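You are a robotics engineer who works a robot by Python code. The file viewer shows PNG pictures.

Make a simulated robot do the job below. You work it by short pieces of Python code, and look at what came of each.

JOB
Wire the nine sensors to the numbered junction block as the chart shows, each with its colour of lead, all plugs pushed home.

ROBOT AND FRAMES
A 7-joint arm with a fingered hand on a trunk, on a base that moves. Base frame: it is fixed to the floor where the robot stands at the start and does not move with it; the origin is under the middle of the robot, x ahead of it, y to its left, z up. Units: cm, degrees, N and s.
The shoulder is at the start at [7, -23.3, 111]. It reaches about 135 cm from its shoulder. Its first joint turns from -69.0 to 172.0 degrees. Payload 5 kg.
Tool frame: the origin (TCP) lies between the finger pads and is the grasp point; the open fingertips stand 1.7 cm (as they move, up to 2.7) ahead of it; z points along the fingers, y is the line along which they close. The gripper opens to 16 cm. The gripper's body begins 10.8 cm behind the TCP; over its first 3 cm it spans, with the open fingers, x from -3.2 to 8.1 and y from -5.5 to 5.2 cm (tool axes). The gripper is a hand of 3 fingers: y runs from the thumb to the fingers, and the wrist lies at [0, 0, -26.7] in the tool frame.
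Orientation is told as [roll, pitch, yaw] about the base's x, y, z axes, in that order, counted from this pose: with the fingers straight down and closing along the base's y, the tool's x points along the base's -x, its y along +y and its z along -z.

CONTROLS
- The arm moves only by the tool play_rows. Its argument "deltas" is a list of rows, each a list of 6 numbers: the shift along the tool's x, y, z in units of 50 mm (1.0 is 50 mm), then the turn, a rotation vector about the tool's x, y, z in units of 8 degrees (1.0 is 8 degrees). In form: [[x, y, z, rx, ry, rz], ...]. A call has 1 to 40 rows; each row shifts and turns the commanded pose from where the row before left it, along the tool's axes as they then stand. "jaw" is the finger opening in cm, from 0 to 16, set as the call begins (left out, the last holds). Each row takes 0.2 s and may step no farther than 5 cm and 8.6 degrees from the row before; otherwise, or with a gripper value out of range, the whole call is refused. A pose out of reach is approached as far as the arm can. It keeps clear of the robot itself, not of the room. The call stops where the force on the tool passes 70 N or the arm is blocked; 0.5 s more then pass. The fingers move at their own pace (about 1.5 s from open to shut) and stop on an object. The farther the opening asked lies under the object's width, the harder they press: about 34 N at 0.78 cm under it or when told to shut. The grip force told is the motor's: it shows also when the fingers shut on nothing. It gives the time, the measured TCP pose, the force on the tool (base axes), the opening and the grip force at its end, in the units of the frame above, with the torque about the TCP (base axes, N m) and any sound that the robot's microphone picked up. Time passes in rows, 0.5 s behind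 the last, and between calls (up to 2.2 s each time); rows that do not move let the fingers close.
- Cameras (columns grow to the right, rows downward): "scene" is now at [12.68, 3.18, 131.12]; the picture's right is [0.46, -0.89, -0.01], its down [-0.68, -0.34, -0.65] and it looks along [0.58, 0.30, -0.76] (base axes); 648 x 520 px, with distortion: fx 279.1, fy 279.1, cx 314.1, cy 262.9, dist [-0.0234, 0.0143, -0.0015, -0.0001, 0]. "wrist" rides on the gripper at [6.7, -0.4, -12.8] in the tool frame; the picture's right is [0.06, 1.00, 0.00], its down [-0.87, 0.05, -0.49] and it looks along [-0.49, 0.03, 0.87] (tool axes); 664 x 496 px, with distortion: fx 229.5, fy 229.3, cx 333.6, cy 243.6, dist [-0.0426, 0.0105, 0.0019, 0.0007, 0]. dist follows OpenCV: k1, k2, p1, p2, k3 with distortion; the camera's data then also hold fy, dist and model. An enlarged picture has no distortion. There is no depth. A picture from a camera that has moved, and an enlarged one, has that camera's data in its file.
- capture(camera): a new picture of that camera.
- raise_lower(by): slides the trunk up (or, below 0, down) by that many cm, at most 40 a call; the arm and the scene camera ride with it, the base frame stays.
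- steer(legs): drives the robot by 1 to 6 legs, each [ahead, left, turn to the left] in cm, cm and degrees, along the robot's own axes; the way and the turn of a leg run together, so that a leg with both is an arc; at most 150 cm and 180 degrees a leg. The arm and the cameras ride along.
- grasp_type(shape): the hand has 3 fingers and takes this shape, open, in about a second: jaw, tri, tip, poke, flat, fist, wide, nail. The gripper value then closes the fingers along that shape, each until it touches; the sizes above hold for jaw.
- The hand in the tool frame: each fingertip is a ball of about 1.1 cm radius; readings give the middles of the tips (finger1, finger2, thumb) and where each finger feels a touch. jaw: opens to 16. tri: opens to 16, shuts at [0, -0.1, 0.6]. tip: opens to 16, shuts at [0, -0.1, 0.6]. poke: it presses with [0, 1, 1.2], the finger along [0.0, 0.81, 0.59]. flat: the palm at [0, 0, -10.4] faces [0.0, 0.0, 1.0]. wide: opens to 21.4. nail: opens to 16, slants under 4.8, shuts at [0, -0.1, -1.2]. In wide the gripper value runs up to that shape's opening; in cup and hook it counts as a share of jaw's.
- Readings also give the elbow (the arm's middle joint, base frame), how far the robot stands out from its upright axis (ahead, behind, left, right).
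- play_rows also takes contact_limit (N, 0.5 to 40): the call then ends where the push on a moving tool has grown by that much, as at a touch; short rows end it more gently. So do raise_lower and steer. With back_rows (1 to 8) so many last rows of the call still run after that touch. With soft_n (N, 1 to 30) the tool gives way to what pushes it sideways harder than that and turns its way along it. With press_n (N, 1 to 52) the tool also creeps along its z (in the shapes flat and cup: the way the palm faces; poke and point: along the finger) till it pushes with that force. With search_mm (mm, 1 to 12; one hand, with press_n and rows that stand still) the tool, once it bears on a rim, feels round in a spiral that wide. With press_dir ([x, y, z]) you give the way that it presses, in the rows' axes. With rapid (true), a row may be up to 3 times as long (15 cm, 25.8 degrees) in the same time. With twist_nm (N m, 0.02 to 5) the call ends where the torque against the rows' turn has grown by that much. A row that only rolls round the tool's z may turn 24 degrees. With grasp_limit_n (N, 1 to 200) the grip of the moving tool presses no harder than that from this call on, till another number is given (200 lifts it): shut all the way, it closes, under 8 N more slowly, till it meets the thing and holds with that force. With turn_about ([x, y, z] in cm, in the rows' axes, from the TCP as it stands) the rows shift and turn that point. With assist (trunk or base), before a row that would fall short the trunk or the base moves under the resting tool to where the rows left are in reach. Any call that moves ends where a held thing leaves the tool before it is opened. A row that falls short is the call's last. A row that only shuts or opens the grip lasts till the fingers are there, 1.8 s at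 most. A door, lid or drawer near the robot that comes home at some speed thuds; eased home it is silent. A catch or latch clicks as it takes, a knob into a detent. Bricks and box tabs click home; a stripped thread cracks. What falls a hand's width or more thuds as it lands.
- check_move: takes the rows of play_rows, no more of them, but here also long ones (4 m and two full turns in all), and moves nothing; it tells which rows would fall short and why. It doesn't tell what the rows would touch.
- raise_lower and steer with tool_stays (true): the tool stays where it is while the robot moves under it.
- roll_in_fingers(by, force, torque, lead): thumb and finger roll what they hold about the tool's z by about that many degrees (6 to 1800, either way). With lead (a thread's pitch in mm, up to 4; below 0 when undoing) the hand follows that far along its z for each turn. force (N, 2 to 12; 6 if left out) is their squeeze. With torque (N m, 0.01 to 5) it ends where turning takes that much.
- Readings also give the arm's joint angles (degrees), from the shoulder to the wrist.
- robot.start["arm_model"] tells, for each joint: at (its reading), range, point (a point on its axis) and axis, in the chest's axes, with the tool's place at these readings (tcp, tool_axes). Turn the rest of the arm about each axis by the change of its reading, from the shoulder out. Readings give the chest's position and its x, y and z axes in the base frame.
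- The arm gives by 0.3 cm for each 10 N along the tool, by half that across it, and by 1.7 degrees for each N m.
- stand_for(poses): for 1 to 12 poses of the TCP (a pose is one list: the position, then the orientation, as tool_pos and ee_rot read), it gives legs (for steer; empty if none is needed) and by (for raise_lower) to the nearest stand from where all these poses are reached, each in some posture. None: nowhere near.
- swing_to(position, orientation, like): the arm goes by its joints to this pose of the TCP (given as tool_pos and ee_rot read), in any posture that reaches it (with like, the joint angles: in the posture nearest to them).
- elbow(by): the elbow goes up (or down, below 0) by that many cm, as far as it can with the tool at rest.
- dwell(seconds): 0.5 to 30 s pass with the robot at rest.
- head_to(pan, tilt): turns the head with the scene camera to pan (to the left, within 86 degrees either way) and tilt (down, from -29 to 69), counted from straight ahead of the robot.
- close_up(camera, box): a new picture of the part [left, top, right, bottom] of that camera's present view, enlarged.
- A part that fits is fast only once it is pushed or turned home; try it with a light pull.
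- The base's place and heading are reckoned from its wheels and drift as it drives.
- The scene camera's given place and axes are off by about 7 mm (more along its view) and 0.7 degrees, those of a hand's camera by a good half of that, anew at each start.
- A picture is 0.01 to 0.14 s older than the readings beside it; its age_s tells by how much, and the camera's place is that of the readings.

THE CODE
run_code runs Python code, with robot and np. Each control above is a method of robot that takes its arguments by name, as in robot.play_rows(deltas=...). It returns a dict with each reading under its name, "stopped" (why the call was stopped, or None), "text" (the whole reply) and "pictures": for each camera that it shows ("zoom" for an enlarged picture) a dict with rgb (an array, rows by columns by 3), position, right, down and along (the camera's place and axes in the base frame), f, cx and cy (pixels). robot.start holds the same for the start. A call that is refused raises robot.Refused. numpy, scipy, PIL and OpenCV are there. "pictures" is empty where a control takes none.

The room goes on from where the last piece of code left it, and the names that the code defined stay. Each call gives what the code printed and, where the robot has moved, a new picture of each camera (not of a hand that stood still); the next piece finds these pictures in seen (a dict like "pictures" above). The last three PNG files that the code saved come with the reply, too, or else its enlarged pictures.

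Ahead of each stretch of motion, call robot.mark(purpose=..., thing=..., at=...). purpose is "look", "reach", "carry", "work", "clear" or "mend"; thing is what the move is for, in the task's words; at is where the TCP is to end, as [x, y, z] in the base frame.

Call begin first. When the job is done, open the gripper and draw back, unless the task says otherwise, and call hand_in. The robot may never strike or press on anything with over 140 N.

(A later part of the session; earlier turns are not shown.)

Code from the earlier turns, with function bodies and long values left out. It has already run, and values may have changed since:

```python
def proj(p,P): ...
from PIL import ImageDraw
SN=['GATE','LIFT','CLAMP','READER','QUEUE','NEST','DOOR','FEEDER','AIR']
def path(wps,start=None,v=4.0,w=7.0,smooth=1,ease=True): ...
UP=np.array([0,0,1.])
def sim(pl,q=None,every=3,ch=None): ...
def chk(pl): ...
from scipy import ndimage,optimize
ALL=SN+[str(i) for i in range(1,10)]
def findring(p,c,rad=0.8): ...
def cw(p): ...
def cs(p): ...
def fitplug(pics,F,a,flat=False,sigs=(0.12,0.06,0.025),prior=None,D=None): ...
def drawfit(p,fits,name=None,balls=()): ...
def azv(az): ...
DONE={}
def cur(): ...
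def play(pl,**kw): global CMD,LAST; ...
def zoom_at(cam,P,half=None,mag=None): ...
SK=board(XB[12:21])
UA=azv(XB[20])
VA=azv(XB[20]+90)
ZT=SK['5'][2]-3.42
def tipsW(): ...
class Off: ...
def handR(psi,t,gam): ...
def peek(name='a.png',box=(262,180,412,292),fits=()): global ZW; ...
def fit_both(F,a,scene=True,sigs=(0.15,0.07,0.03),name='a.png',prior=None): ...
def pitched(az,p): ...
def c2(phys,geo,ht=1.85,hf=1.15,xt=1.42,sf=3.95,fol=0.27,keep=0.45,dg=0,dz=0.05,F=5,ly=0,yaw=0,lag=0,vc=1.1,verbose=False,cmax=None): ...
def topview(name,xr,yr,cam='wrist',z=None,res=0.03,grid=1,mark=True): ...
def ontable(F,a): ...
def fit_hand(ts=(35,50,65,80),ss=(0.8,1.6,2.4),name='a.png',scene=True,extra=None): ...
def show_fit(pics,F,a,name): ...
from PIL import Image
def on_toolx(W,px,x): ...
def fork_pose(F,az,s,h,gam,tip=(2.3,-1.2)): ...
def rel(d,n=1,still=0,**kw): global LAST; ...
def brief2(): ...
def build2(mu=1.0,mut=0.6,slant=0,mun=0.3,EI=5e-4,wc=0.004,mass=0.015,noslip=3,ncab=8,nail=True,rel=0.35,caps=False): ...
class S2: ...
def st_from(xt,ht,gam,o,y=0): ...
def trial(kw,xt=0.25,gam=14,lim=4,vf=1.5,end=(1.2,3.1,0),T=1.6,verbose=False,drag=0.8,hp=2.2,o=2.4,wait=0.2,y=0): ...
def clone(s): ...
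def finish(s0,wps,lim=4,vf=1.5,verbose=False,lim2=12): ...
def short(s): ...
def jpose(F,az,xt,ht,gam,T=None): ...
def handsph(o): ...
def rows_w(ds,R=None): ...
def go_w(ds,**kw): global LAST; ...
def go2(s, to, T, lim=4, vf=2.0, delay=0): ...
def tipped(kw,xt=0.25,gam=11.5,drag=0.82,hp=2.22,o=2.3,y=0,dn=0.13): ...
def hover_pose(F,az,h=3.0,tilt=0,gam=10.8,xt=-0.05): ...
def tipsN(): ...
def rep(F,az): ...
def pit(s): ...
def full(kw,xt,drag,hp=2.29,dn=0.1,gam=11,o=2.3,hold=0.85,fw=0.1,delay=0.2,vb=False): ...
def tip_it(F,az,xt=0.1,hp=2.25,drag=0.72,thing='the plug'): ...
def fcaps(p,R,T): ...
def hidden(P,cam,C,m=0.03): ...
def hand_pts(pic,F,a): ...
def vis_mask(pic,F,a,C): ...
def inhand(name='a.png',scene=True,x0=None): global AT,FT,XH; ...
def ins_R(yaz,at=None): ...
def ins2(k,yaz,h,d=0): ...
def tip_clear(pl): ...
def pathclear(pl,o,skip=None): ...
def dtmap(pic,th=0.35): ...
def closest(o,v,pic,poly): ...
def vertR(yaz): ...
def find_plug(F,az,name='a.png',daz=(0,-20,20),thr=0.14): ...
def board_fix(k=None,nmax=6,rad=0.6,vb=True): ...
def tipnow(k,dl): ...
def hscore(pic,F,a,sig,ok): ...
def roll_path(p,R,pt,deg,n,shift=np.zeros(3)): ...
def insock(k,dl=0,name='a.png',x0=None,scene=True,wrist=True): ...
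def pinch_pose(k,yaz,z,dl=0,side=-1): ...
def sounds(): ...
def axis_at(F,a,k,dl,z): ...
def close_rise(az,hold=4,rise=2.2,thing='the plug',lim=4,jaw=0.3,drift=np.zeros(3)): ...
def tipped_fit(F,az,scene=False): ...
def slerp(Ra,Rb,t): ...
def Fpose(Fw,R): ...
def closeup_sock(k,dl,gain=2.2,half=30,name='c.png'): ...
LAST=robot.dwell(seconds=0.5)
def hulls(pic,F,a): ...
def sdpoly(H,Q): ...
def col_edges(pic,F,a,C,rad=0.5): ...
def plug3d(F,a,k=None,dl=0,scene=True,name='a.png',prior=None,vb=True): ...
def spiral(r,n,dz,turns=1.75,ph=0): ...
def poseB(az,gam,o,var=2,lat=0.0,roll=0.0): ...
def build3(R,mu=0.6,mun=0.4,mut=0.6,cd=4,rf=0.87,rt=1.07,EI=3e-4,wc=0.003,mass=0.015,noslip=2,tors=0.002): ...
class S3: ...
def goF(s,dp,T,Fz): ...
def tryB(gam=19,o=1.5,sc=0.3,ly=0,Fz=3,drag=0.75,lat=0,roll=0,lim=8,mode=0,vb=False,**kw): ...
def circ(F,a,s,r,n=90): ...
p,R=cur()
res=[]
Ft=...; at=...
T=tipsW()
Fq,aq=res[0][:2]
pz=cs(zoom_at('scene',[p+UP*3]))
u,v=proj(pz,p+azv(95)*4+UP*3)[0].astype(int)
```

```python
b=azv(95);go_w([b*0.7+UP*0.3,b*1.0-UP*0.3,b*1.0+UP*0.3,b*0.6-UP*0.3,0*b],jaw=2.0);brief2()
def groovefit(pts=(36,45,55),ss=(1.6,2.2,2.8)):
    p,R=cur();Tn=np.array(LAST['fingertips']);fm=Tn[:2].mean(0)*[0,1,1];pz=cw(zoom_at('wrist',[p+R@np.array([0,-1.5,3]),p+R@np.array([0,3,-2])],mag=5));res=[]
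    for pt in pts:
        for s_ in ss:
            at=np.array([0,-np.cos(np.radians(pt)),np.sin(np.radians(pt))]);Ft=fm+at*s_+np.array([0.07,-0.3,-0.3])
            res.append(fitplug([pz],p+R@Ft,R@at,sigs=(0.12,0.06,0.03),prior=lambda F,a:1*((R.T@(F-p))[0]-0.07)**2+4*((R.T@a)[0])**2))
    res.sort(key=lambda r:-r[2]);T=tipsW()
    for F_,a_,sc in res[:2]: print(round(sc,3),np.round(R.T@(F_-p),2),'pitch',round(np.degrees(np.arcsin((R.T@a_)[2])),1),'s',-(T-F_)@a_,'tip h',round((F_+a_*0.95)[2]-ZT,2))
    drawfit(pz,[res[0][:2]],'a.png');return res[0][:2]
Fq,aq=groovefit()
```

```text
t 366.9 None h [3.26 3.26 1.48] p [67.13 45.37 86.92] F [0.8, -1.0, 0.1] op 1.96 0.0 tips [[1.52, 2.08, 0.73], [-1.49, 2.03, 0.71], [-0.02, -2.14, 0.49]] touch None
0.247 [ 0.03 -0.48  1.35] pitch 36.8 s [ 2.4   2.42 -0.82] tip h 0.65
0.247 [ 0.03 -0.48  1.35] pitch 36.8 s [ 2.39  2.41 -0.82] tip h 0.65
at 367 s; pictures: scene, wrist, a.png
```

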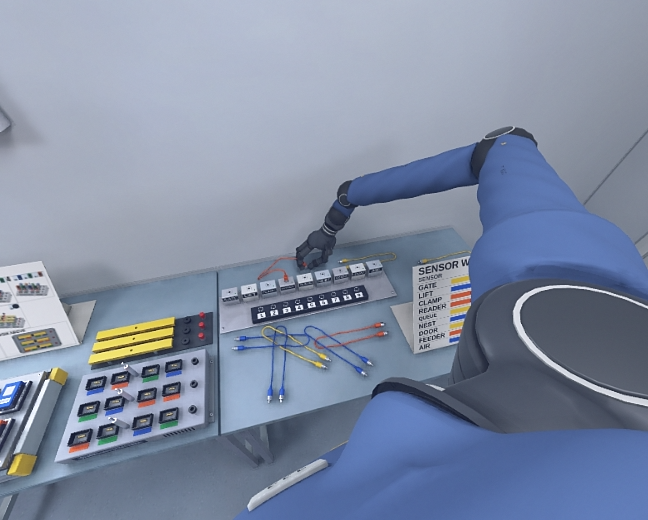

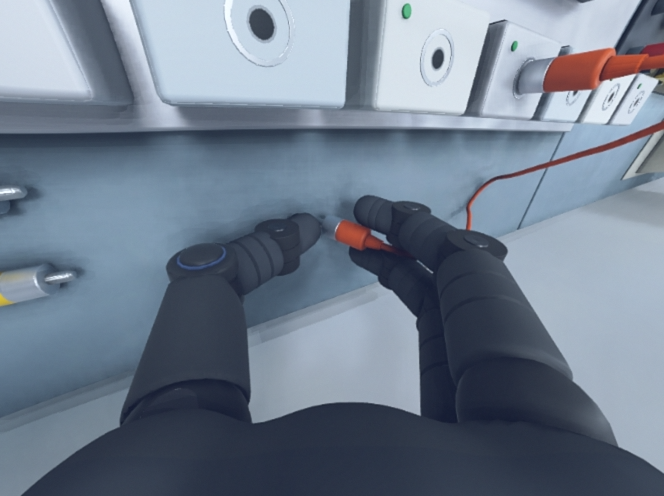

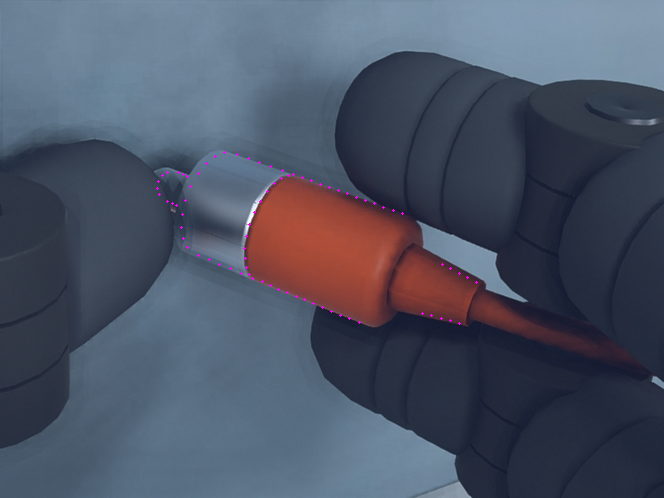

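```python
p,R=cur();fm=p+R@np.array([0,2.05,0.7]);R2=vertR(95);fm2=fm+azv(95)*0.3;fm2[2]=ZT+2.7
p2=fm2-R2@np.array([0,2.05,0.7]);pm=(fm*0.5+fm2*0.5+UP*0.1)-slerp(R,R2,0.5)@np.array([0,2.05,0.7])
pl=path([(pm,slerp(R,R2,0.5)),(p2,R2)],v=1.0,w=5);print(len(pl),pathclear(pl,2.0))
play(pl+[pl[-1]]);brief2();Fq,aq=groovefit(pts=(30,42,55),ss=(2.2,2.9,3.6))
```

```text
8 {'table': 0.29, 'wall': 3.49, 'sens': 4.29, 'block': 12.01, 'chart': 26.64, 'plugs': 6.39}
t 368.7 stop None pos [67.08 45.71 87.53] err [ 0.   -0.05  0.14] ang 0.3 F [-0.2, 0.3, -0.4] open 1.99 grip 0.1 q [84.4, 52.1, -114.7, 84.7, -60.5, -1.0, 58.0] elb [46.64, 14.4, 144.77]
    torque: [0.01, -0.01, 0.02] | fingertips: [[1.52, 2.08, 0.73], [-1.49, 2.03, 0.71], [-0.02, -2.14, 0.49]] | joints allow a turn about the tool's z of: [120.0, -240.0]
t 368.7 None h [2.82 2.83 3.04] p [67.08 45.71 87.53] F [-0.2, 0.3, -0.4] op 1.99 0.1 tips [[1.52, 2.08, 0.73], [-1.49, 2.03, 0.71], [-0.02, -2.14, 0.49]] touch None
0.268 [ 0.04 -0.46  1.62] pitch 39.4 s [ 2.47  2.56 -0.57] tip h 1.31
0.268 [ 0.04 -0.46  1.62] pitch 39.5 s [ 2.47  2.55 -0.57] tip h 1.31
at 369 s; pictures: scene, wrist, a.png
```

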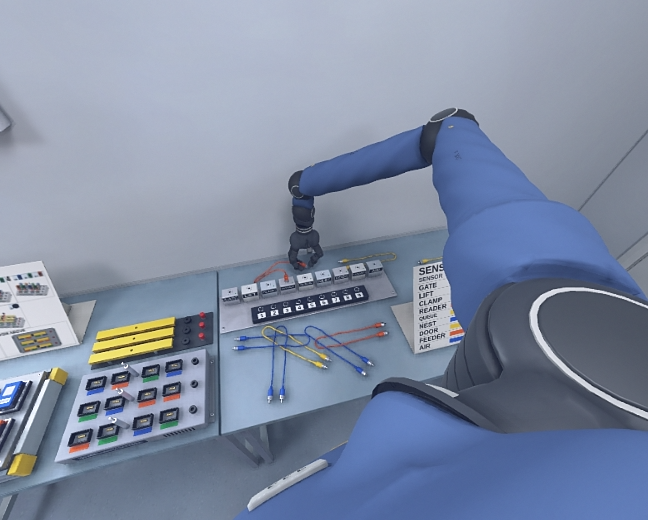

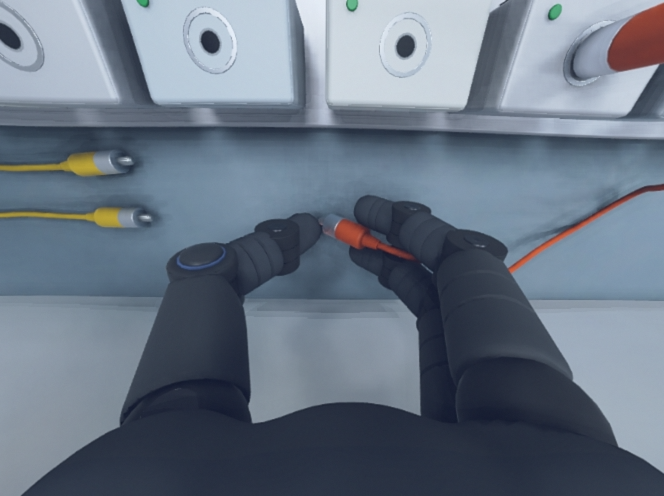

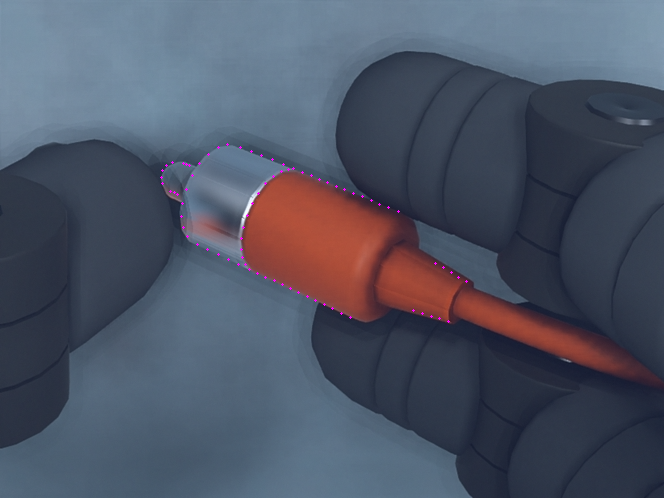

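```python
robot.mark(purpose='reach',thing='the orange plug',at=list(map(float,cur()[0]+UP*0.6)))
go_w([0*UP,0*UP,UP*0.2,UP*0.2,UP*0.2,0*UP,0*UP],jaw=0.3,grasp_limit_n=2.5);brief2();inhand(scene=True)
```

```text
t 370.4 None h [3.53 3.52 3.65] p [67.21 45.81 88.09] F [0.12, -0.41, -0.17] op 0.15 2.3 tips [[1.42, 0.66, 0.57], [-1.51, 0.97, 0.58], [0.03, -1.5, 0.44]] touch [[0.66, 0.49, 0.45], [-0.74, 0.7, 0.58], [-0.01, -0.48, 0.81]]
in hand: s_f 2.14 d 0.47 pitch 74.9 side -0.03 tilt -1.7 scene shift [0.09 0.08] score 0.39 | F [-0.1  -0.19  2.52] s [2.15 2.13 1.67]
at 370 s; pictures: scene, wrist, a.png
```

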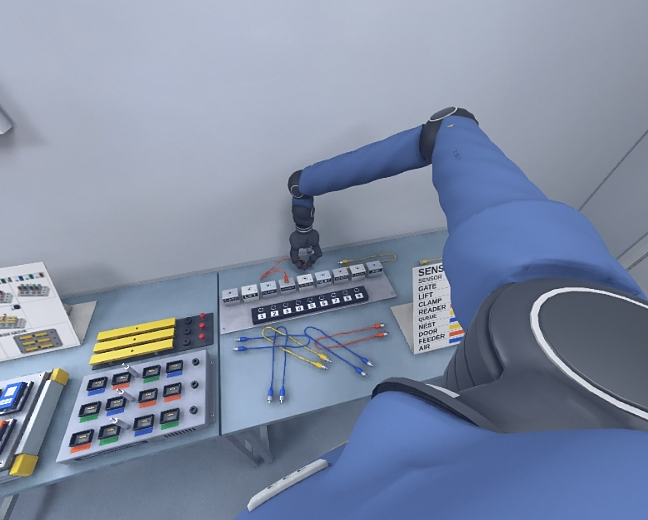

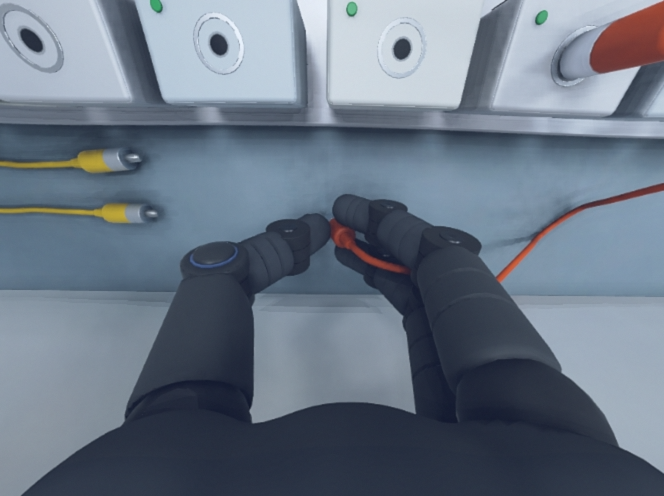

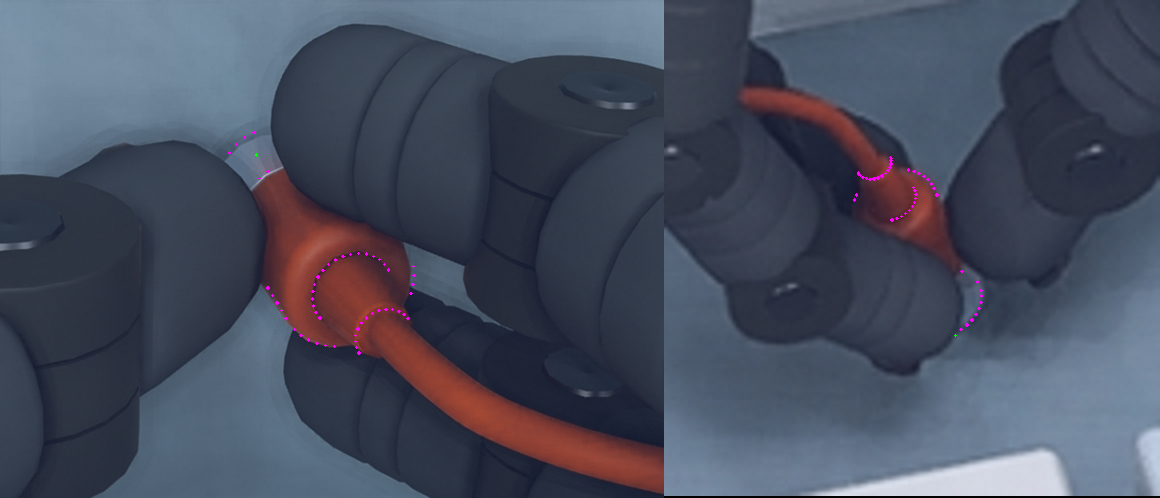

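```python
def scene_shift(pic,k,dl,C):
    cam=np.array(pic['position']);nm=[n for n in ALL if n not in DONE and np.linalg.norm(SK[n]-SK[k])<16 and not hidden(SK[n][None],cam,C,1.0)[0] and np.linalg.norm(proj(pic,SK[n])[0]-[324,260])<300]
    d=[(findring(pic,SK[n],0.6),n) for n in nm]
    same=[(c,n) for c,n in d if (n in SN)==(k in SN)];top=max([c[2] for c,n in same]+[1]);v=[c[0]-SK[n] for c,n in same if c[2]>0.3*top]
    if len(v)<2: top=max([c[2] for c,n in d]+[1]);v=[c[0]-SK[n] for c,n in d if c[2]>0.15*top]
    return (np.median(v,0)-dl,len(v)) if v else (np.zeros(3),0)
def inhand2(k,name='a.png',x0=None,flat=False,vb=True):
    """plug in the V grip, both cameras tied to the board; returns pin tip relative to socket k"""
    global FT,AT,XH,DL
    DL=dl=board_fix(k,vb=False)[0];p,R=cur();T=np.array(LAST['fingertips']);fm=T[:2].mean(0);fm[0]=0;C=fcaps(p,R,T)
    c0=p+R@fm;pts=[c0+R@np.array(v) for v in ([0,-2.5,3.5],[0,1.5,-2.5],[0,-2.5,-2.5])]
    pics=[cw(zoom_at('wrist',pts,mag=6)),cs(zoom_at('scene',pts))];sh,ns=scene_shift(pics[1],k,dl,C)
    CS=[C,[(A+sh,B+sh,r) for A,B,r in C]+[(p+R@np.array([6.7,-0.4,-13.8]),p+R@np.array([6.7,-0.4,-12.8]),1.7),(p+R@np.array([0,-3,-14]),p+R@np.array([0,3,-14]),3.5)]]
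    def un(x):
        t=np.radians(x[2]);at=np.array([np.sin(np.radians(x[4])),-np.cos(t),np.sin(t)]);at/=np.linalg.norm(at)
        return fm+np.array([x[3],-np.sin(t)*x[1],-np.cos(t)*x[1]])+at*x[0],at
    def world(x,i):
        Ft,at=un(x);return p+R@Ft+(sh if i else 0),R@at
    def pri(x):
        F,a=world(x,0);return 0.6*(x[3]-0.03)**2+0.0006*x[4]**2+(10*((F+a*0.95)[2]-SK[k][2]-dl[2])**2 if flat else 0)
    sc=np.array([1,1,14,1,14.])
    def opt(x,sig):
        ok=[vis_mask(pc,*world(x,i),CS[i]) for i,pc in enumerate(pics)]
        f=lambda y:-sum(hscore(pc,*world(x+y*sc,i),sig,ok[i]) for i,pc in enumerate(pics))+pri(x+y*sc)
        so=optimize.minimize(f,np.zeros(5),method='Nelder-Mead',options=dict(initial_simplex=np.vstack([np.zeros(5),np.eye(5)*sig*1.2]),xatol=2e-3,fatol=5e-5,maxfev=300));return x+so.x*sc,-so.fun
    x0=np.array(XH if x0 is None else x0,float)[:5];c=[opt(x0+[ds,0,0,0,0],0.1) for ds in (0,-0.35)];x=max(c,key=lambda z:z[1])[0]
    for sig in (0.05,0.03,0.03): x,s_=opt(x,sig)
    FT,AT=un(x);XH=x;ss=-(T*[0,1,1]+[[1.5,0,0],[-1.5,0,0],[0,0,0]]-FT)@AT;F,a=world(x,0);tip=F+a*0.95-SK[k]-dl
    rays=[(F-np.array(pc['position']))/np.linalg.norm(F-np.array(pc['position'])) for pc in pics]
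    if vb: print('tip',np.round(tip,2),'lean',np.round(-np.degrees(a[:2]),1),'| s_f %.2f d %.2f pitch %.1f side %.2f tilt %.1f score %.2f'%(*x,s_),'s',np.round(ss,2),'stereo %.0f deg, rings %d'%(np.degrees(np.arccos(rays[0]@rays[1])),ns),'dl',np.round(dl,2))
    ims=[]
    for i,pc in enumerate(pics):
        F,a=world(x,i);P=hand_pts(pc,F,a)[0][vis_mask(pc,F,a,CS[i])];U=proj(pc,np.r_[P,[F+a*0.95],[SK[k]+dl+(sh if i else 0)]]);I=Image.fromarray(np.clip(255*(pc['rgb']/255*1.4)**0.9,0,255).astype(np.uint8))
        if i:
            u,v=proj(pc,F-a*1.0)[0].astype(int);I=I.crop((u-50,v-50,u+50,v+50)).resize((500,500),Image.BICUBIC);U=(U-[u-50,v-50]+0.5)*5-0.5
        D=ImageDraw.Draw(I)
        for j,(x_,y_) in enumerate(U): D.ellipse([x_-1.2,y_-1.2,x_+1.2,y_+1.2],fill=(0,255,0) if j==len(U)-2 else (255,255,0) if j==len(U)-1 else (255,0,255))
        ims.append(I)
    O=Image.new('RGB',(sum(i.width for i in ims),500));x_=0
    for i in ims: O.paste(i,(x_,0));x_+=i.width
    O.save(name);return tip
p,R=cur();Fw=p+R@FT;H=ins2('7',92,1.9);S=SK['7']
w1=Fpose([Fw[0]-0.5,Fw[1]-1,90.5],slerp(R,H[1],0.3));w2=Fpose(np.r_[(S+UA*12+VA*1)[:2],93.8],slerp(R,H[1],0.6));w3=Fpose(np.r_[(S+UA*3)[:2],93.4],H[1])
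pl=path([w1,w2,w3,H],v=2.2,w=4.5);print(len(pl),pathclear(pl,0.3),tip_clear(pl));chk(pl);sim(pl,every=5)
robot.mark(purpose='carry',thing='orange plug to port 7',at=list(map(float,H[0])))
play(pl);brief2()
if LAST['stopped'] is None: tip=inhand2('7')
```

```text
15 {'table': 2.35, 'wall': 3.33, 'sens': 3.45, 'block': 2.4, 'chart': 13.68, 'plugs': 6.78} 2.62
every row is in reach
fingertips at the last pose, as now bent (base frame): [[49.0, 37.3, 91.5], [51.9, 37.7, 91.5], [50.5, 35.2, 91.0]]
0 [67.2 45.8 88.1] [  84.   52. -114.   84.  -61.   -1.   57.] e0.0 elb [ 47.  15. 145.] ([35.6, 32.1, 39.7, 39.4], 7.6)
5 [64.3 41.6 94.8] [  86.   63. -109.   93.  -62.    1.   56.] e0.0 elb [ 43.   5. 147.] ([37.4, 32.1, 34.4, 33.2], 11.0)
10 [55.7 37.4 96. ] [  82.   75. -105.  106.  -58.    0.   57.] e0.0 elb [ 36.  -5. 147.] ([38.2, 27.7, 24.7, 23.1], 20.0)
14 [50.6 36.4 91.8] [  75.   77. -104.  110.  -52.   -3.   57.] e0.0 elb [ 34.  -6. 146.] ([37.2, 22.0, 18.7, 18.2], 24.7)
t 373.6 stop None pos [50.63 36.55 91.83] err [0.01 0.1  0.05] ang 0.4 F [-0.5, -0.3, -0.6] open 0.15 grip 2.7 q [84.9, 76.2, -114.9, 111.5, -50.5, -3.0, 58.9] elb [34.51, -5.41, 147.45]
    torque: [-0.03, 0.01, 0.02] | fingertips: [[1.42, 0.66, 0.57], [-1.51, 0.97, 0.58], [0.03, -1.5, 0.44]] | touch: [[0.76, 0.48, 0.5], [-0.67, 0.73, 0.57], [-0.02, -0.46, 0.83]] | joints allow a turn about the tool's z of: [110.0, -230.0]
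t 373.6 None h [7.5  7.47 7.03] p [50.63 36.55 91.83] F [-0.5, -0.3, -0.6] op 0.15 2.7 tips [[1.42, 0.66, 0.57], [-1.51, 0.97, 0.58], [0.03, -1.5, 0.44]] touch [[0.76, 0.48, 0.5], [-0.67, 0.73, 0.57], [-0.02, -0.46, 0.83]]
tip [-0.08  0.23  0.92] lean [ 0.1 -0.6] | s_f 2.21 d 0.42 pitch 75.9 side -0.07 tilt -1.8 score 0.37 s [2.22 2.19 1.78] stereo 27 deg, rings 5 dl [ 0.12 -0.05  0.01]
at 374 s; pictures: scene, wrist, a.png
```

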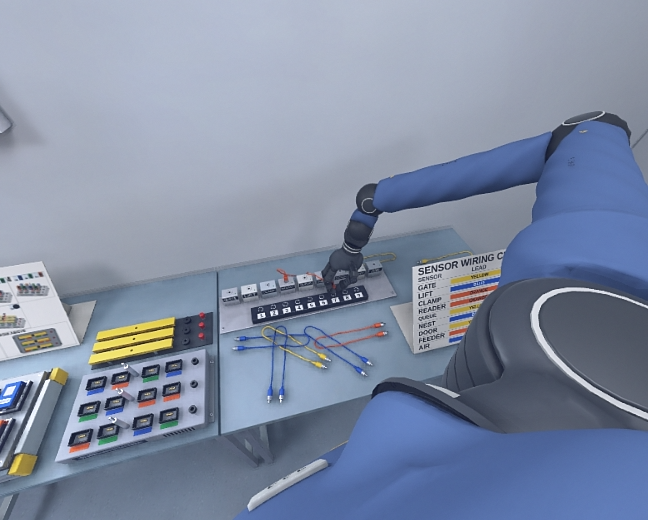

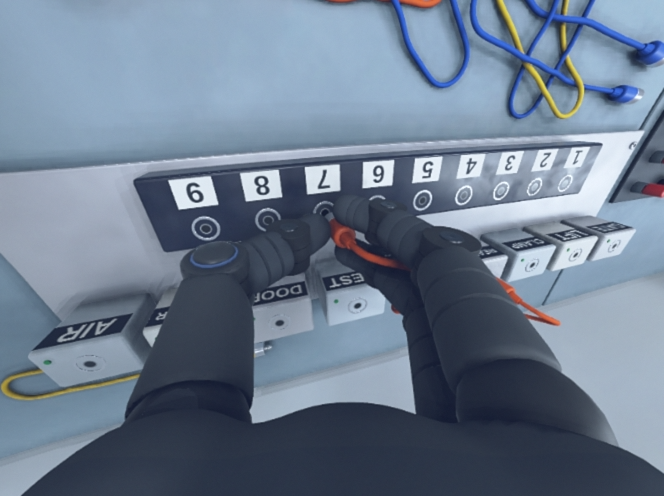

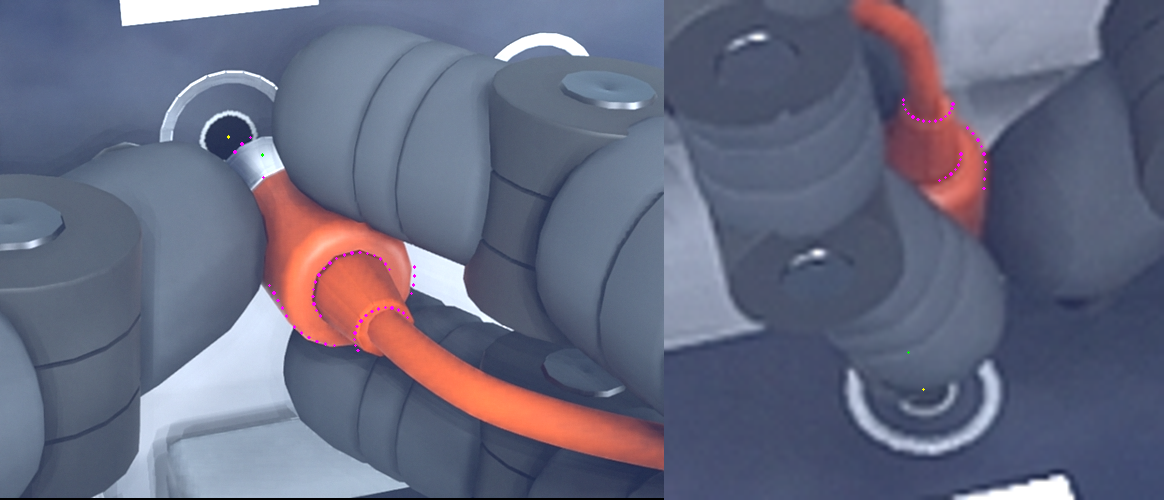

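```python
robot.mark(purpose='work',thing='start the orange plug in port 7',at=list(map(float,cur()[0]-tip-UP*0.5)))
d=np.array([0,0,0.2])-tip;go_w([d*[0.8,0.8,0.5],d*[0.2,0.2,0.5],0*d]);tip=inhand2('7')
```

```text
tip [-0.1  -0.08  0.23] lean [ 0.8 -0.1] | s_f 2.21 d 0.43 pitch 75.4 side -0.06 tilt -1.2 score 0.37 s [2.21 2.22 1.76] stereo 27 deg, rings 5 dl [0.   0.   0.19]
at 374 s; pictures: scene, wrist, a.png
```

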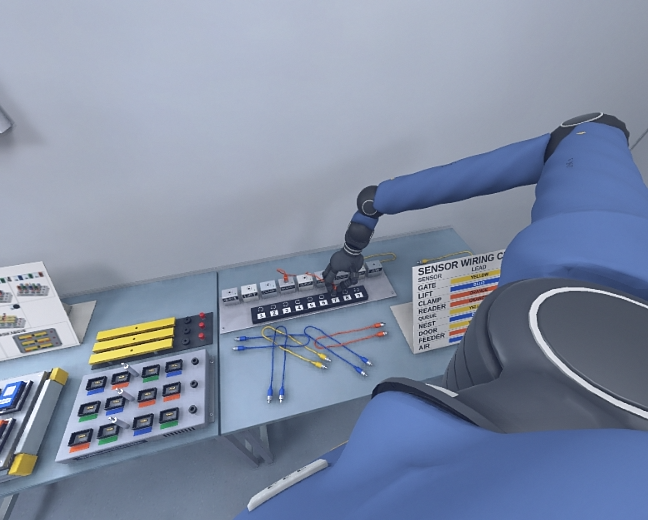

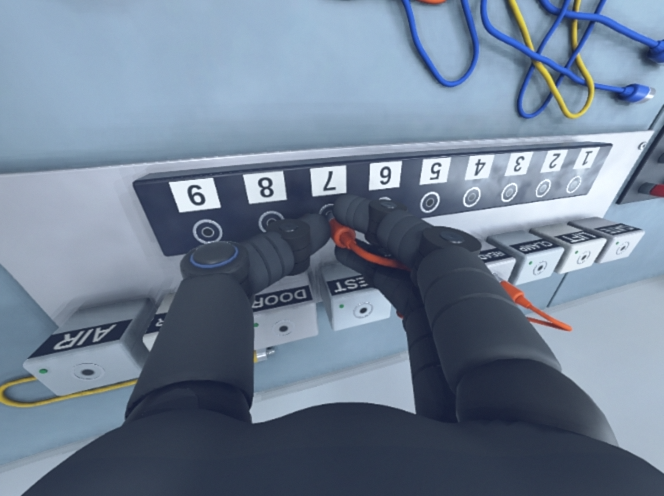

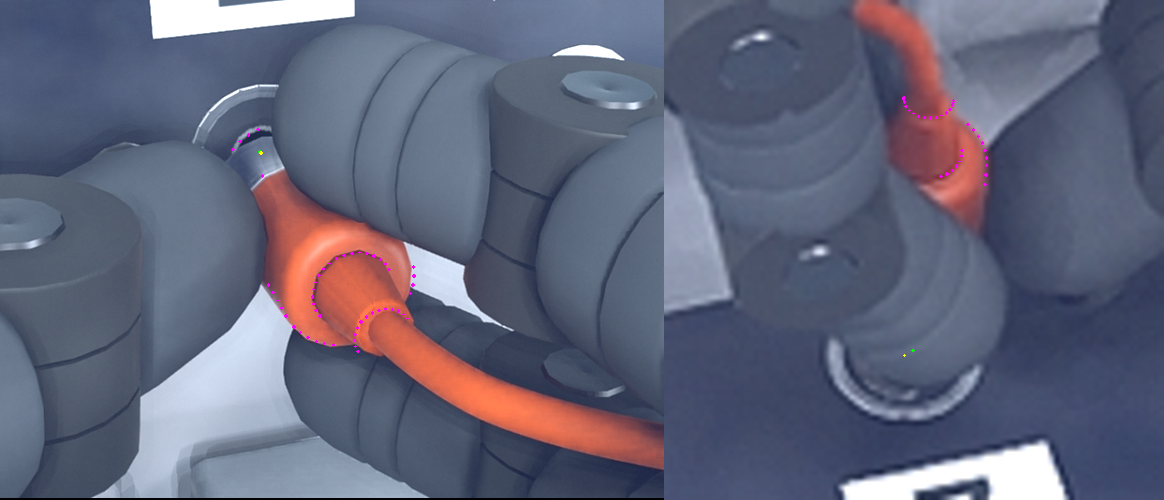

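```python
s0=XH[0];go_w([np.array([0.09,0.08,-0.28]),-UP*0.15,-UP*0.15,0*UP]);brief2();tip=inhand2('7');print('slid',s0-XH[0])
```

```text
t 375.3 None h [6.45 6.43 6.1 ] p [50.67 36.32 90.79] F [-0.1, -0.3, 2.3] op 0.14 2.2 tips [[1.42, 0.66, 0.57], [-1.51, 0.97, 0.58], [0.02, -1.38, 0.35]] touch [[0.68, 0.49, 0.68], [-0.69, 0.69, 0.64], [0.04, -0.4, 0.61]]
tip [-0.11  0.06 -0.19] lean [ 2.  -1.8] | s_f 2.14 d 0.41 pitch 77.2 side -0.08 tilt 0.2 score 0.38 s [2.11 2.17 1.87] stereo 27 deg, rings 4 dl [ 0.1  -0.03  0.13]
slid 0.0706426161582221
at 375 s; pictures: scene, wrist, a.png
```

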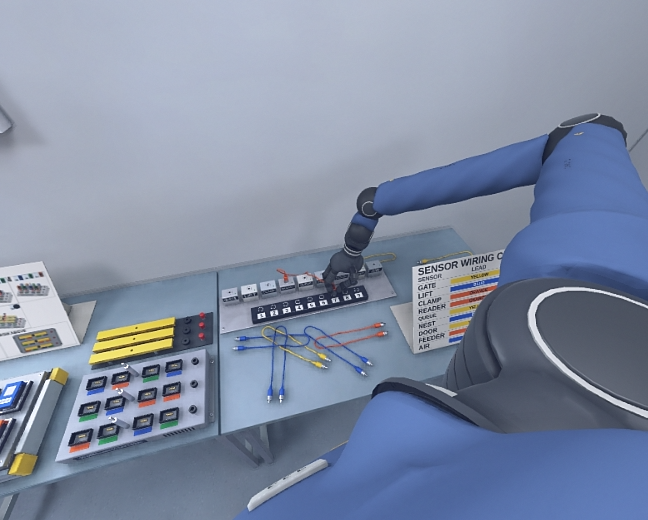

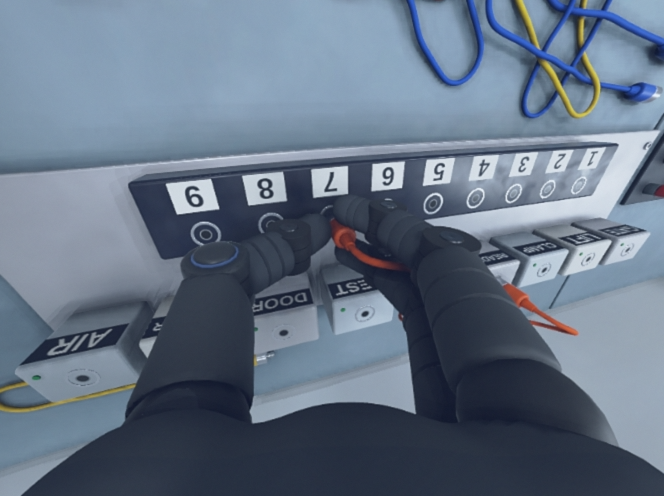

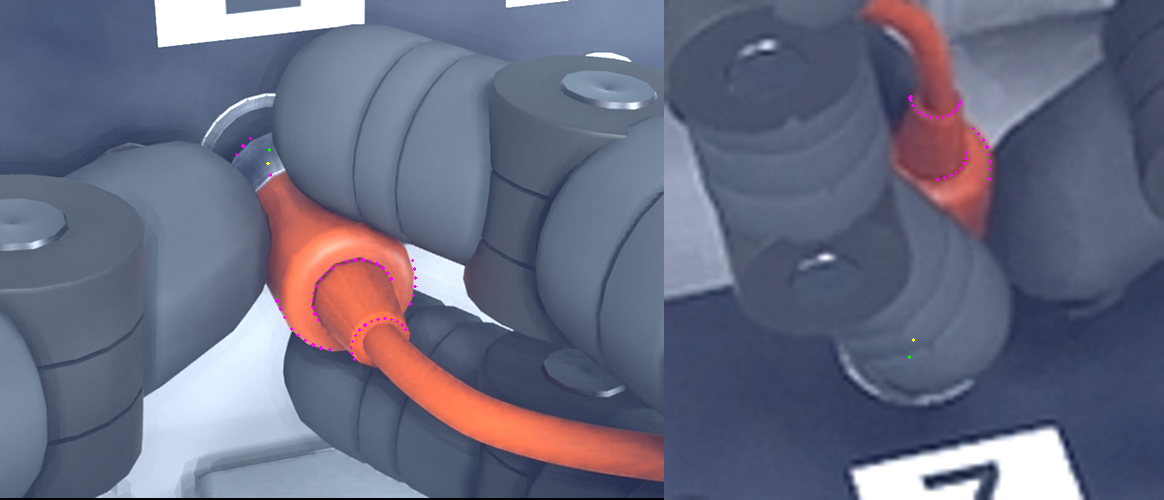

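```python
s0=XH[0];go_w([0*UP,np.array([0.03,0,-0.15]),np.array([0.02,0,-0.15]),0*UP],grasp_limit_n=4.5);brief2();print(sounds());tip=inhand2('7');print('slid',s0-XH[0])
```

```text
t 376.2 None h [6.16 5.99 5.81] p [50.8  36.19 90.49] F [-0.4, -0.4, 4.2] op 0.0 5.4 tips [[1.42, 0.66, 0.57], [-1.5, 0.97, 0.72], [0.02, -1.38, 0.35]] touch [[0.69, 0.47, 0.64], [-0.66, 0.67, 0.64], [0.01, -0.4, 0.7]]
[]
tip [-0.1   0.05 -0.32] lean [ 3.9 -3.4] | s_f 2.00 d 0.39 pitch 78.9 side -0.08 tilt 1.8 score 0.38 s [1.99 2.   1.86] stereo 28 deg, rings 4 dl [ 0.12 -0.04  0.04]
slid 0.1432768255889807
at 376 s; pictures: scene, wrist, a.png
```

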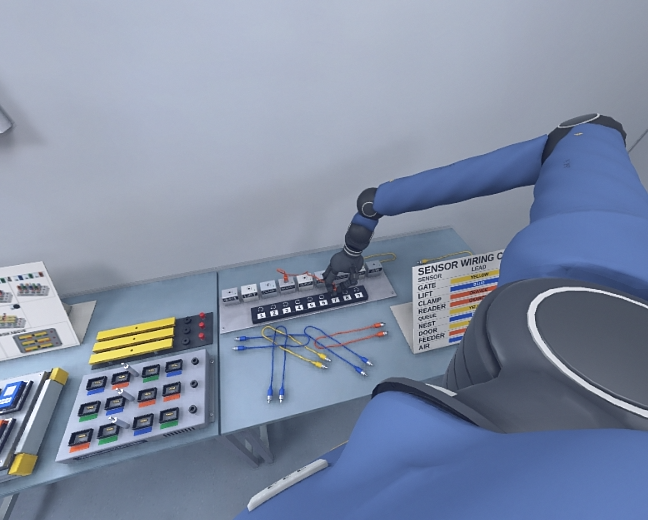

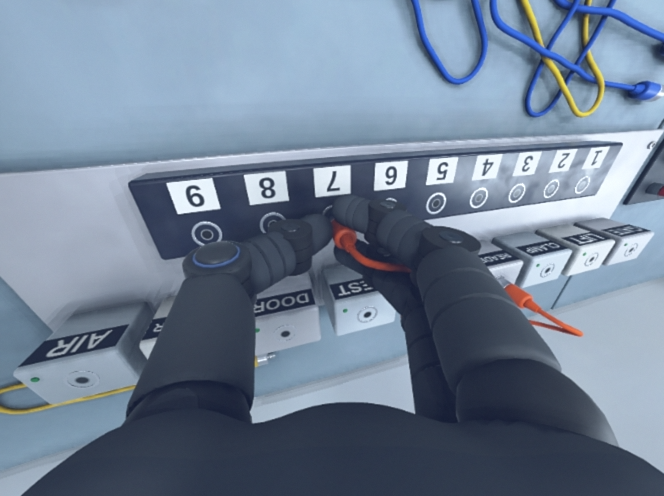

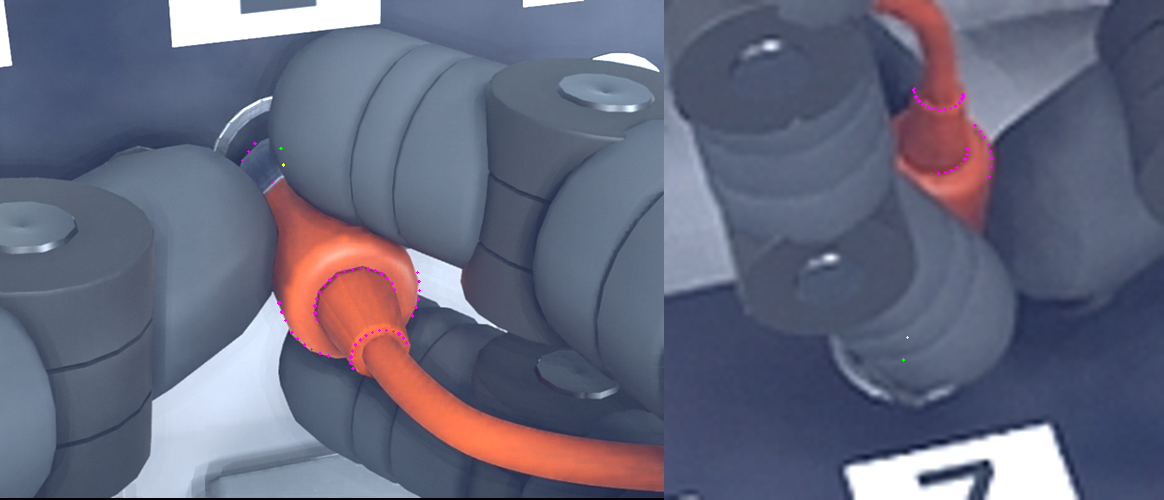

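```python
s0=XH[0];go_w([np.array([-0.17,0.15,-0.05]),-UP*0.15,-UP*0.15,0*UP],grasp_limit_n=6.5);brief2();print(sounds());tip=inhand2('7');print('slid',s0-XH[0])
```

```text
t 377.2 None h [5.69 5.38 5.31] p [50.51 36.29 89.97] F [0.8, -2.7, 5.1] op 0.0 6.4 tips [[1.53, 0.58, 0.49], [-1.51, 0.76, 0.76], [-0.05, -1.17, 0.38]] touch [[0.8, 0.56, 0.34], [-0.69, 0.71, 0.66], [-0.05, -0.18, 0.76]]
[]
tip [-0.18  0.17 -0.42] lean [1.1 2.5] | s_f 1.69 d -0.01 pitch 72.9 side 0.09 tilt -0.6 score 0.32 s [1.81 1.57 1.38] stereo 28 deg, rings 4 dl [-0.12 -0.09 -0.08]
slid 0.30505102214574675
at 377 s; pictures: scene, wrist, a.png
```

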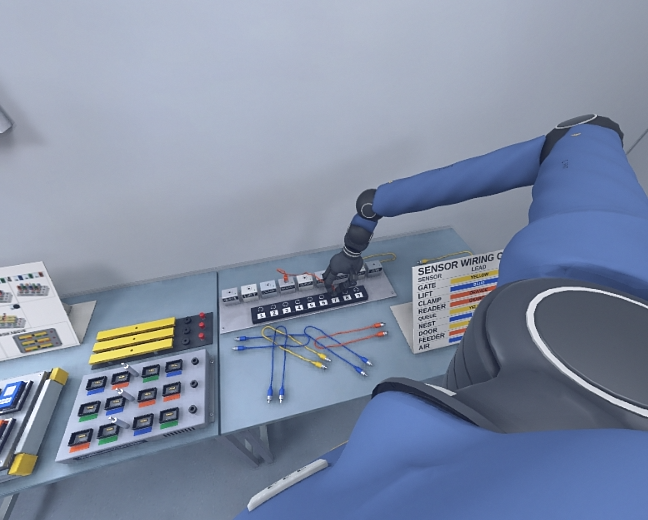

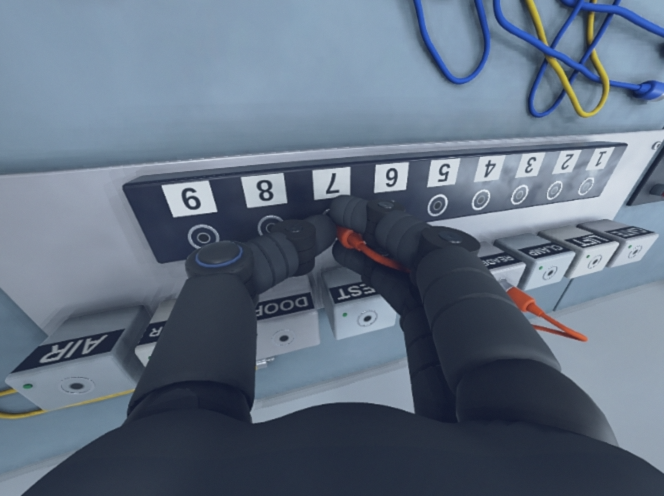

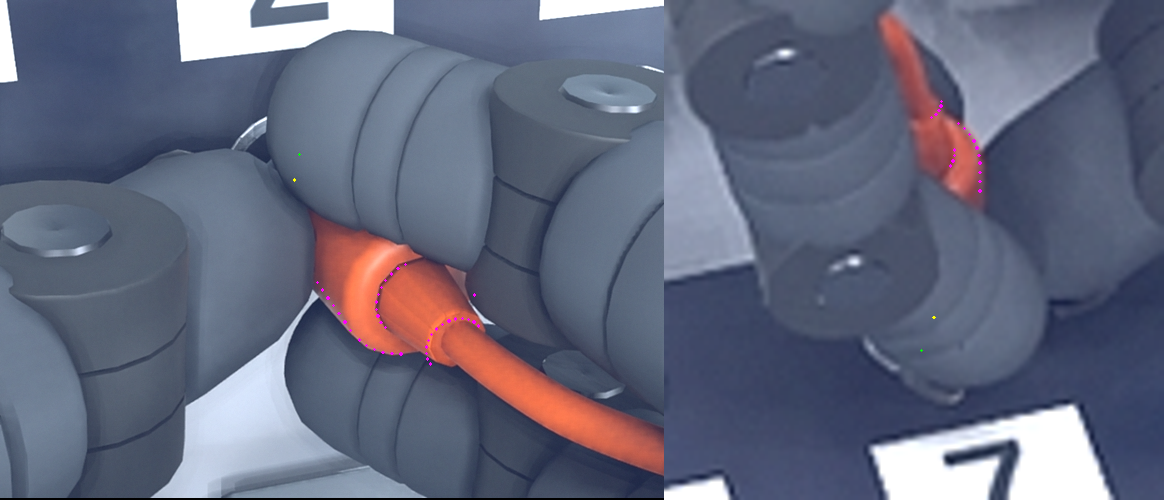

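```python
def to_pinch(k,yaz,dl,side=-1,thing='the plug',op=1.9):
    p,R=cur();Rv=vertR(yaz);pp=SK[k]+dl+UP*2.65-Rv@np.array([0.8*side,0.06,0.55])
    pl=[(p,R),(p+UP*0.1,R),(p+UP*0.15,R)]+path([(pp,Rv)],start=(p+UP*0.15,R),v=0.5,w=6,ease=False)[1:]+[(pp,Rv)]
    robot.mark(purpose='reach',thing=thing,at=list(map(float,pp)));play(pl,jaw=op)
to_pinch('7',92,DL,thing='orange plug standing in port 7');brief2()
dl,do=board_fix('7');F,a,x=insock('7',dl,x0=[[0.5,0,0,0,0],[0.5,0,6,0,0]])
```

```text
t 378.8 stop None pos [49.85 36.87 90.36] err [ 0.14  0.14 -0.16] ang 0.3 F [0.4, -0.6, -0.2] open 1.89 grip 0.1 q [85.0, 68.0, -115.3, 112.3, -62.3, -13.0, 69.4] elb [39.9, 0.62, 146.79]
    torque: [-0.01, 0.0, -0.06] | fingertips: [[1.58, 1.92, 0.61], [-1.43, 2.22, 0.63], [0.03, -2.21, 0.59]] | joints allow a turn about the tool's z of: [100.0, -240.0]
t 378.8 None h [5.8  5.78 5.8 ] p [49.85 36.9  90.37] F [0.4, -0.6, -0.2] op 1.89 0.1 tips [[1.58, 1.92, 0.61], [-1.43, 2.22, 0.63], [0.03, -2.21, 0.59]] touch None
board [ 0.07 -0.11  0.01] {'7': 0.01, '9': 0.02, 'NEST': 0.01, 'DOOR': 0.01, '4': 0.01, '3': 0.01} own (array([ 0.06, -0.12,  0.01]), 4263) [('7', 4263), ('9', 30512), ('NEST', 4496), ('DOOR', 6584), ('4', 39431), ('3', 35332)]
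in 7 : gap 0.49 lean u -2.7 v 11.3 off 0.05 -0.00 score 0.88 scene shift [-0.01  0.1  -0.01]
at 380 s; pictures: scene, wrist, a.png
```

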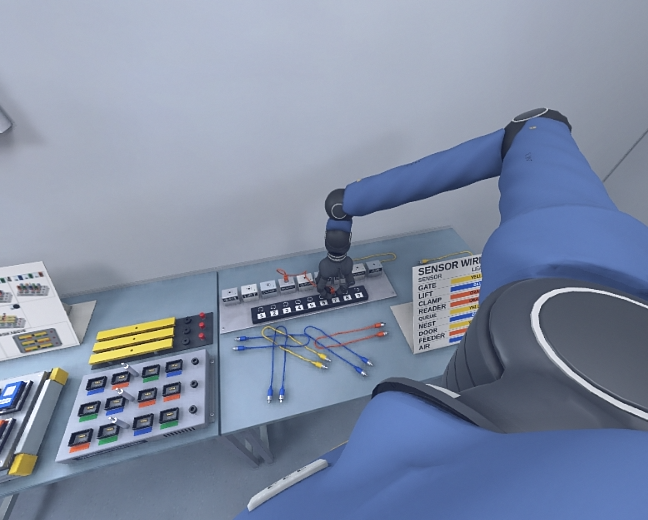

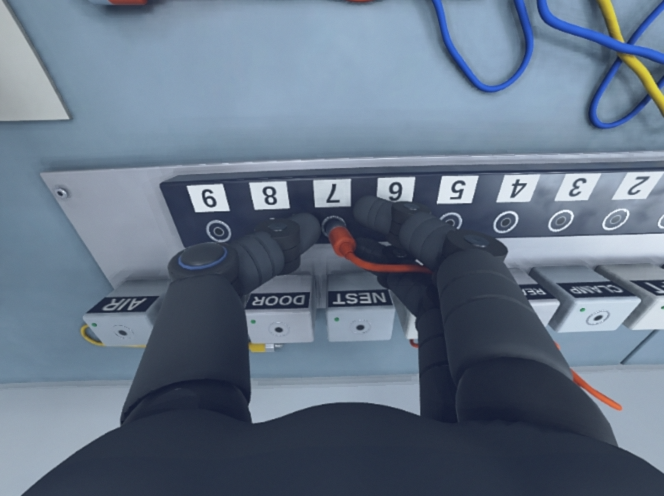

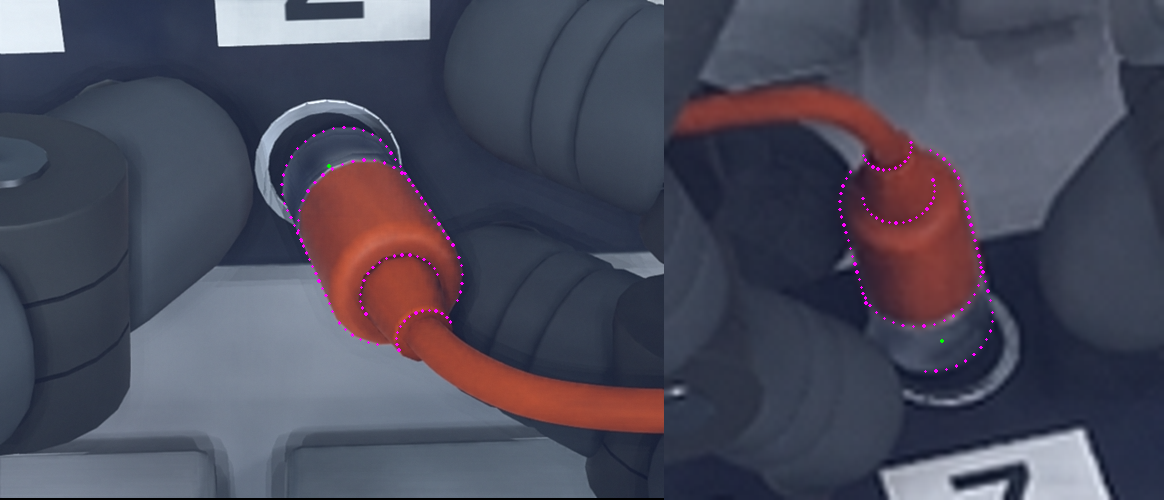

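```python
def seat(k,F,a,dl,side=-1,thing='the plug',push=1.25):
    p,R=cur();c=axis_at(F,a,k,dl,2.65);d=c-R@np.array([0.8*side,0.06,0.55])-p;pl_=(SK[k]+dl-c)*[1,1,0]*1.15
    print('shift',np.round(d,2),'plumb',np.round(pl_,2))
    robot.mark(purpose='work',thing='push home '+thing,at=list(map(float,p+d+pl_-UP*0.5)))
    if np.linalg.norm(d)>0.3: rows=[d*0.7,d*0.3]
    else: rows=[d,0*d]
    go_w(rows+[0*d]*3+[pl_*0.5-UP*0.05,pl_*0.5-UP*0.1]+[-UP*(push-0.15)/5]*5+[0*d],jaw=0,grasp_limit_n=28,contact_limit=25);brief2();print(sounds());return any('snap' in s_ or 'click' in s_ for s_ in sounds())
ok=seat('7',F,a,dl,thing='the orange plug in port 7');print(ok)
```

```text
shift [-0.06  0.42  0.2 ] plumb [ 0.18 -0.64 -0.  ]
t 382.5 None h [5.98 5.59 6.  ] p [49.94 36.7  90.18] F [-1.0, -0.4, 19.3] op 0.33 27.9 tips [[1.53, 0.01, 0.2], [-1.51, 1.86, 0.61], [0.04, -0.79, 0.18]] touch [None, [-1.08, 1.18, 0.45], [0.05, -0.09, 0.27]]
[]
False
at 383 s; pictures: scene, wrist
```

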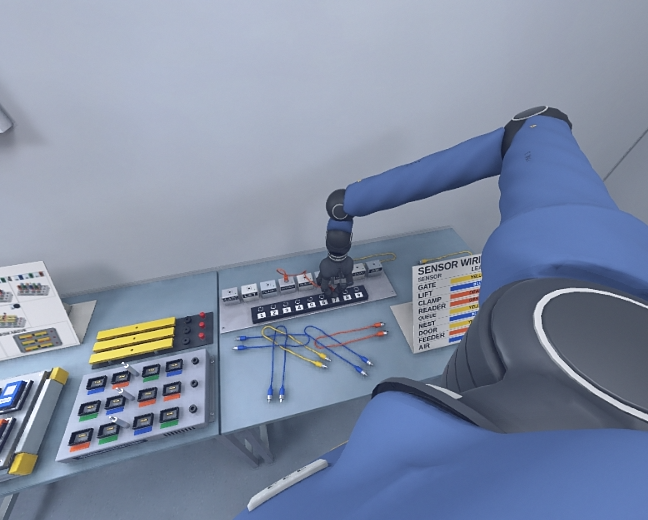

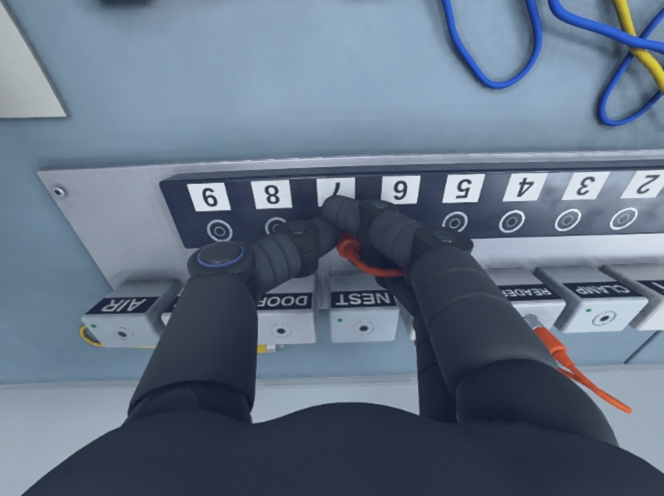

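```python
def pinch_c(side=-1):
    T=np.array(LAST['fingertips']);f=T[1 if side<0 else 0];t=LAST['touch'];m=(np.array(t[2])+np.array(t[1 if side<0 else 0]))/2;return 0.5*m+0.5*(T[2]+(f-T[2])*0.54)
dl,do=board_fix('7',vb=False);p,R=cur();c=p+R@pinch_c();print(pinch_c(),c-SK['7']-dl)
F,a,x=insock('7',dl,x0=[[0.4,0,10,0,0],[0.1,0,5,0,0]])
```

```text
[-0.66  0.59  0.39] [-0.08  0.42  2.34]
in 7 : gap 0.35 lean u 0.5 v 11.8 off 0.03 0.00 score 0.36 scene shift [ 0.05  0.01 -0.06]
at 383 s; pictures: a.png
```

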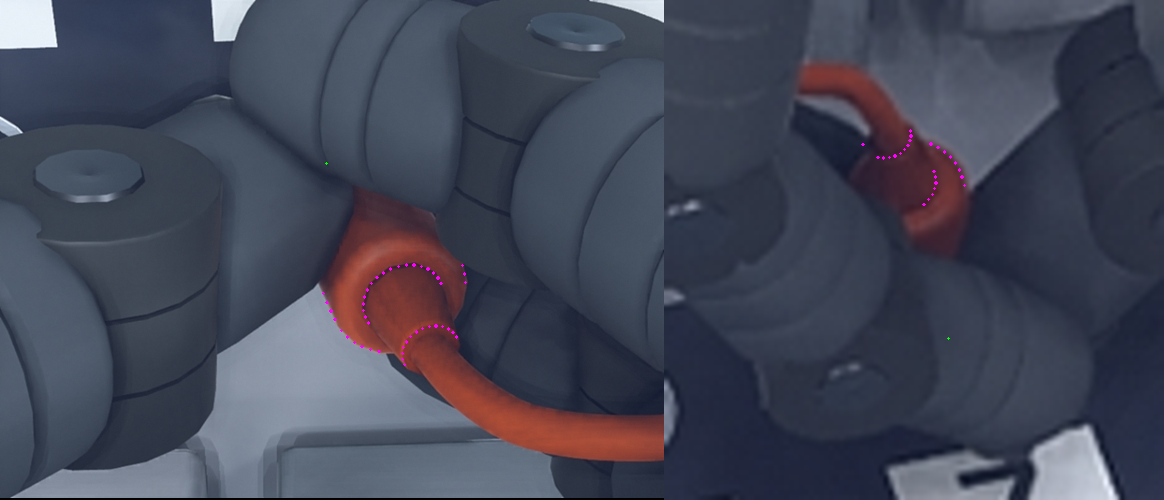

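```python
go_w([np.array([0.02,-0.2,0.05]),np.array([0.02,-0.2,0]),np.array([0.02,-0.2,-0.1]),0*UP]);brief2();print(sounds())
dl,do=board_fix('7',vb=False);p,R=cur();c=p+R@pinch_c();print(pinch_c(),c-SK['7']-dl)
```

```text
t 383.6 None h [5.57 5.19 5.59] p [50.07 36.17 89.77] F [1.0, 5.3, 8.9] op 0.28 27.3 tips [[1.53, 0.01, 0.2], [-1.51, 1.86, 0.61], [0.04, -0.79, 0.18]] touch [None, [-1.12, 1.24, 0.62], [0.12, -0.13, 0.3]]
[]
[-0.65  0.6   0.44] [0.05 0.04 1.91]
at 384 s; pictures: scene, wrist, 1974_zoom.png, 1976_zoom.png, 1978_zoom.png
```

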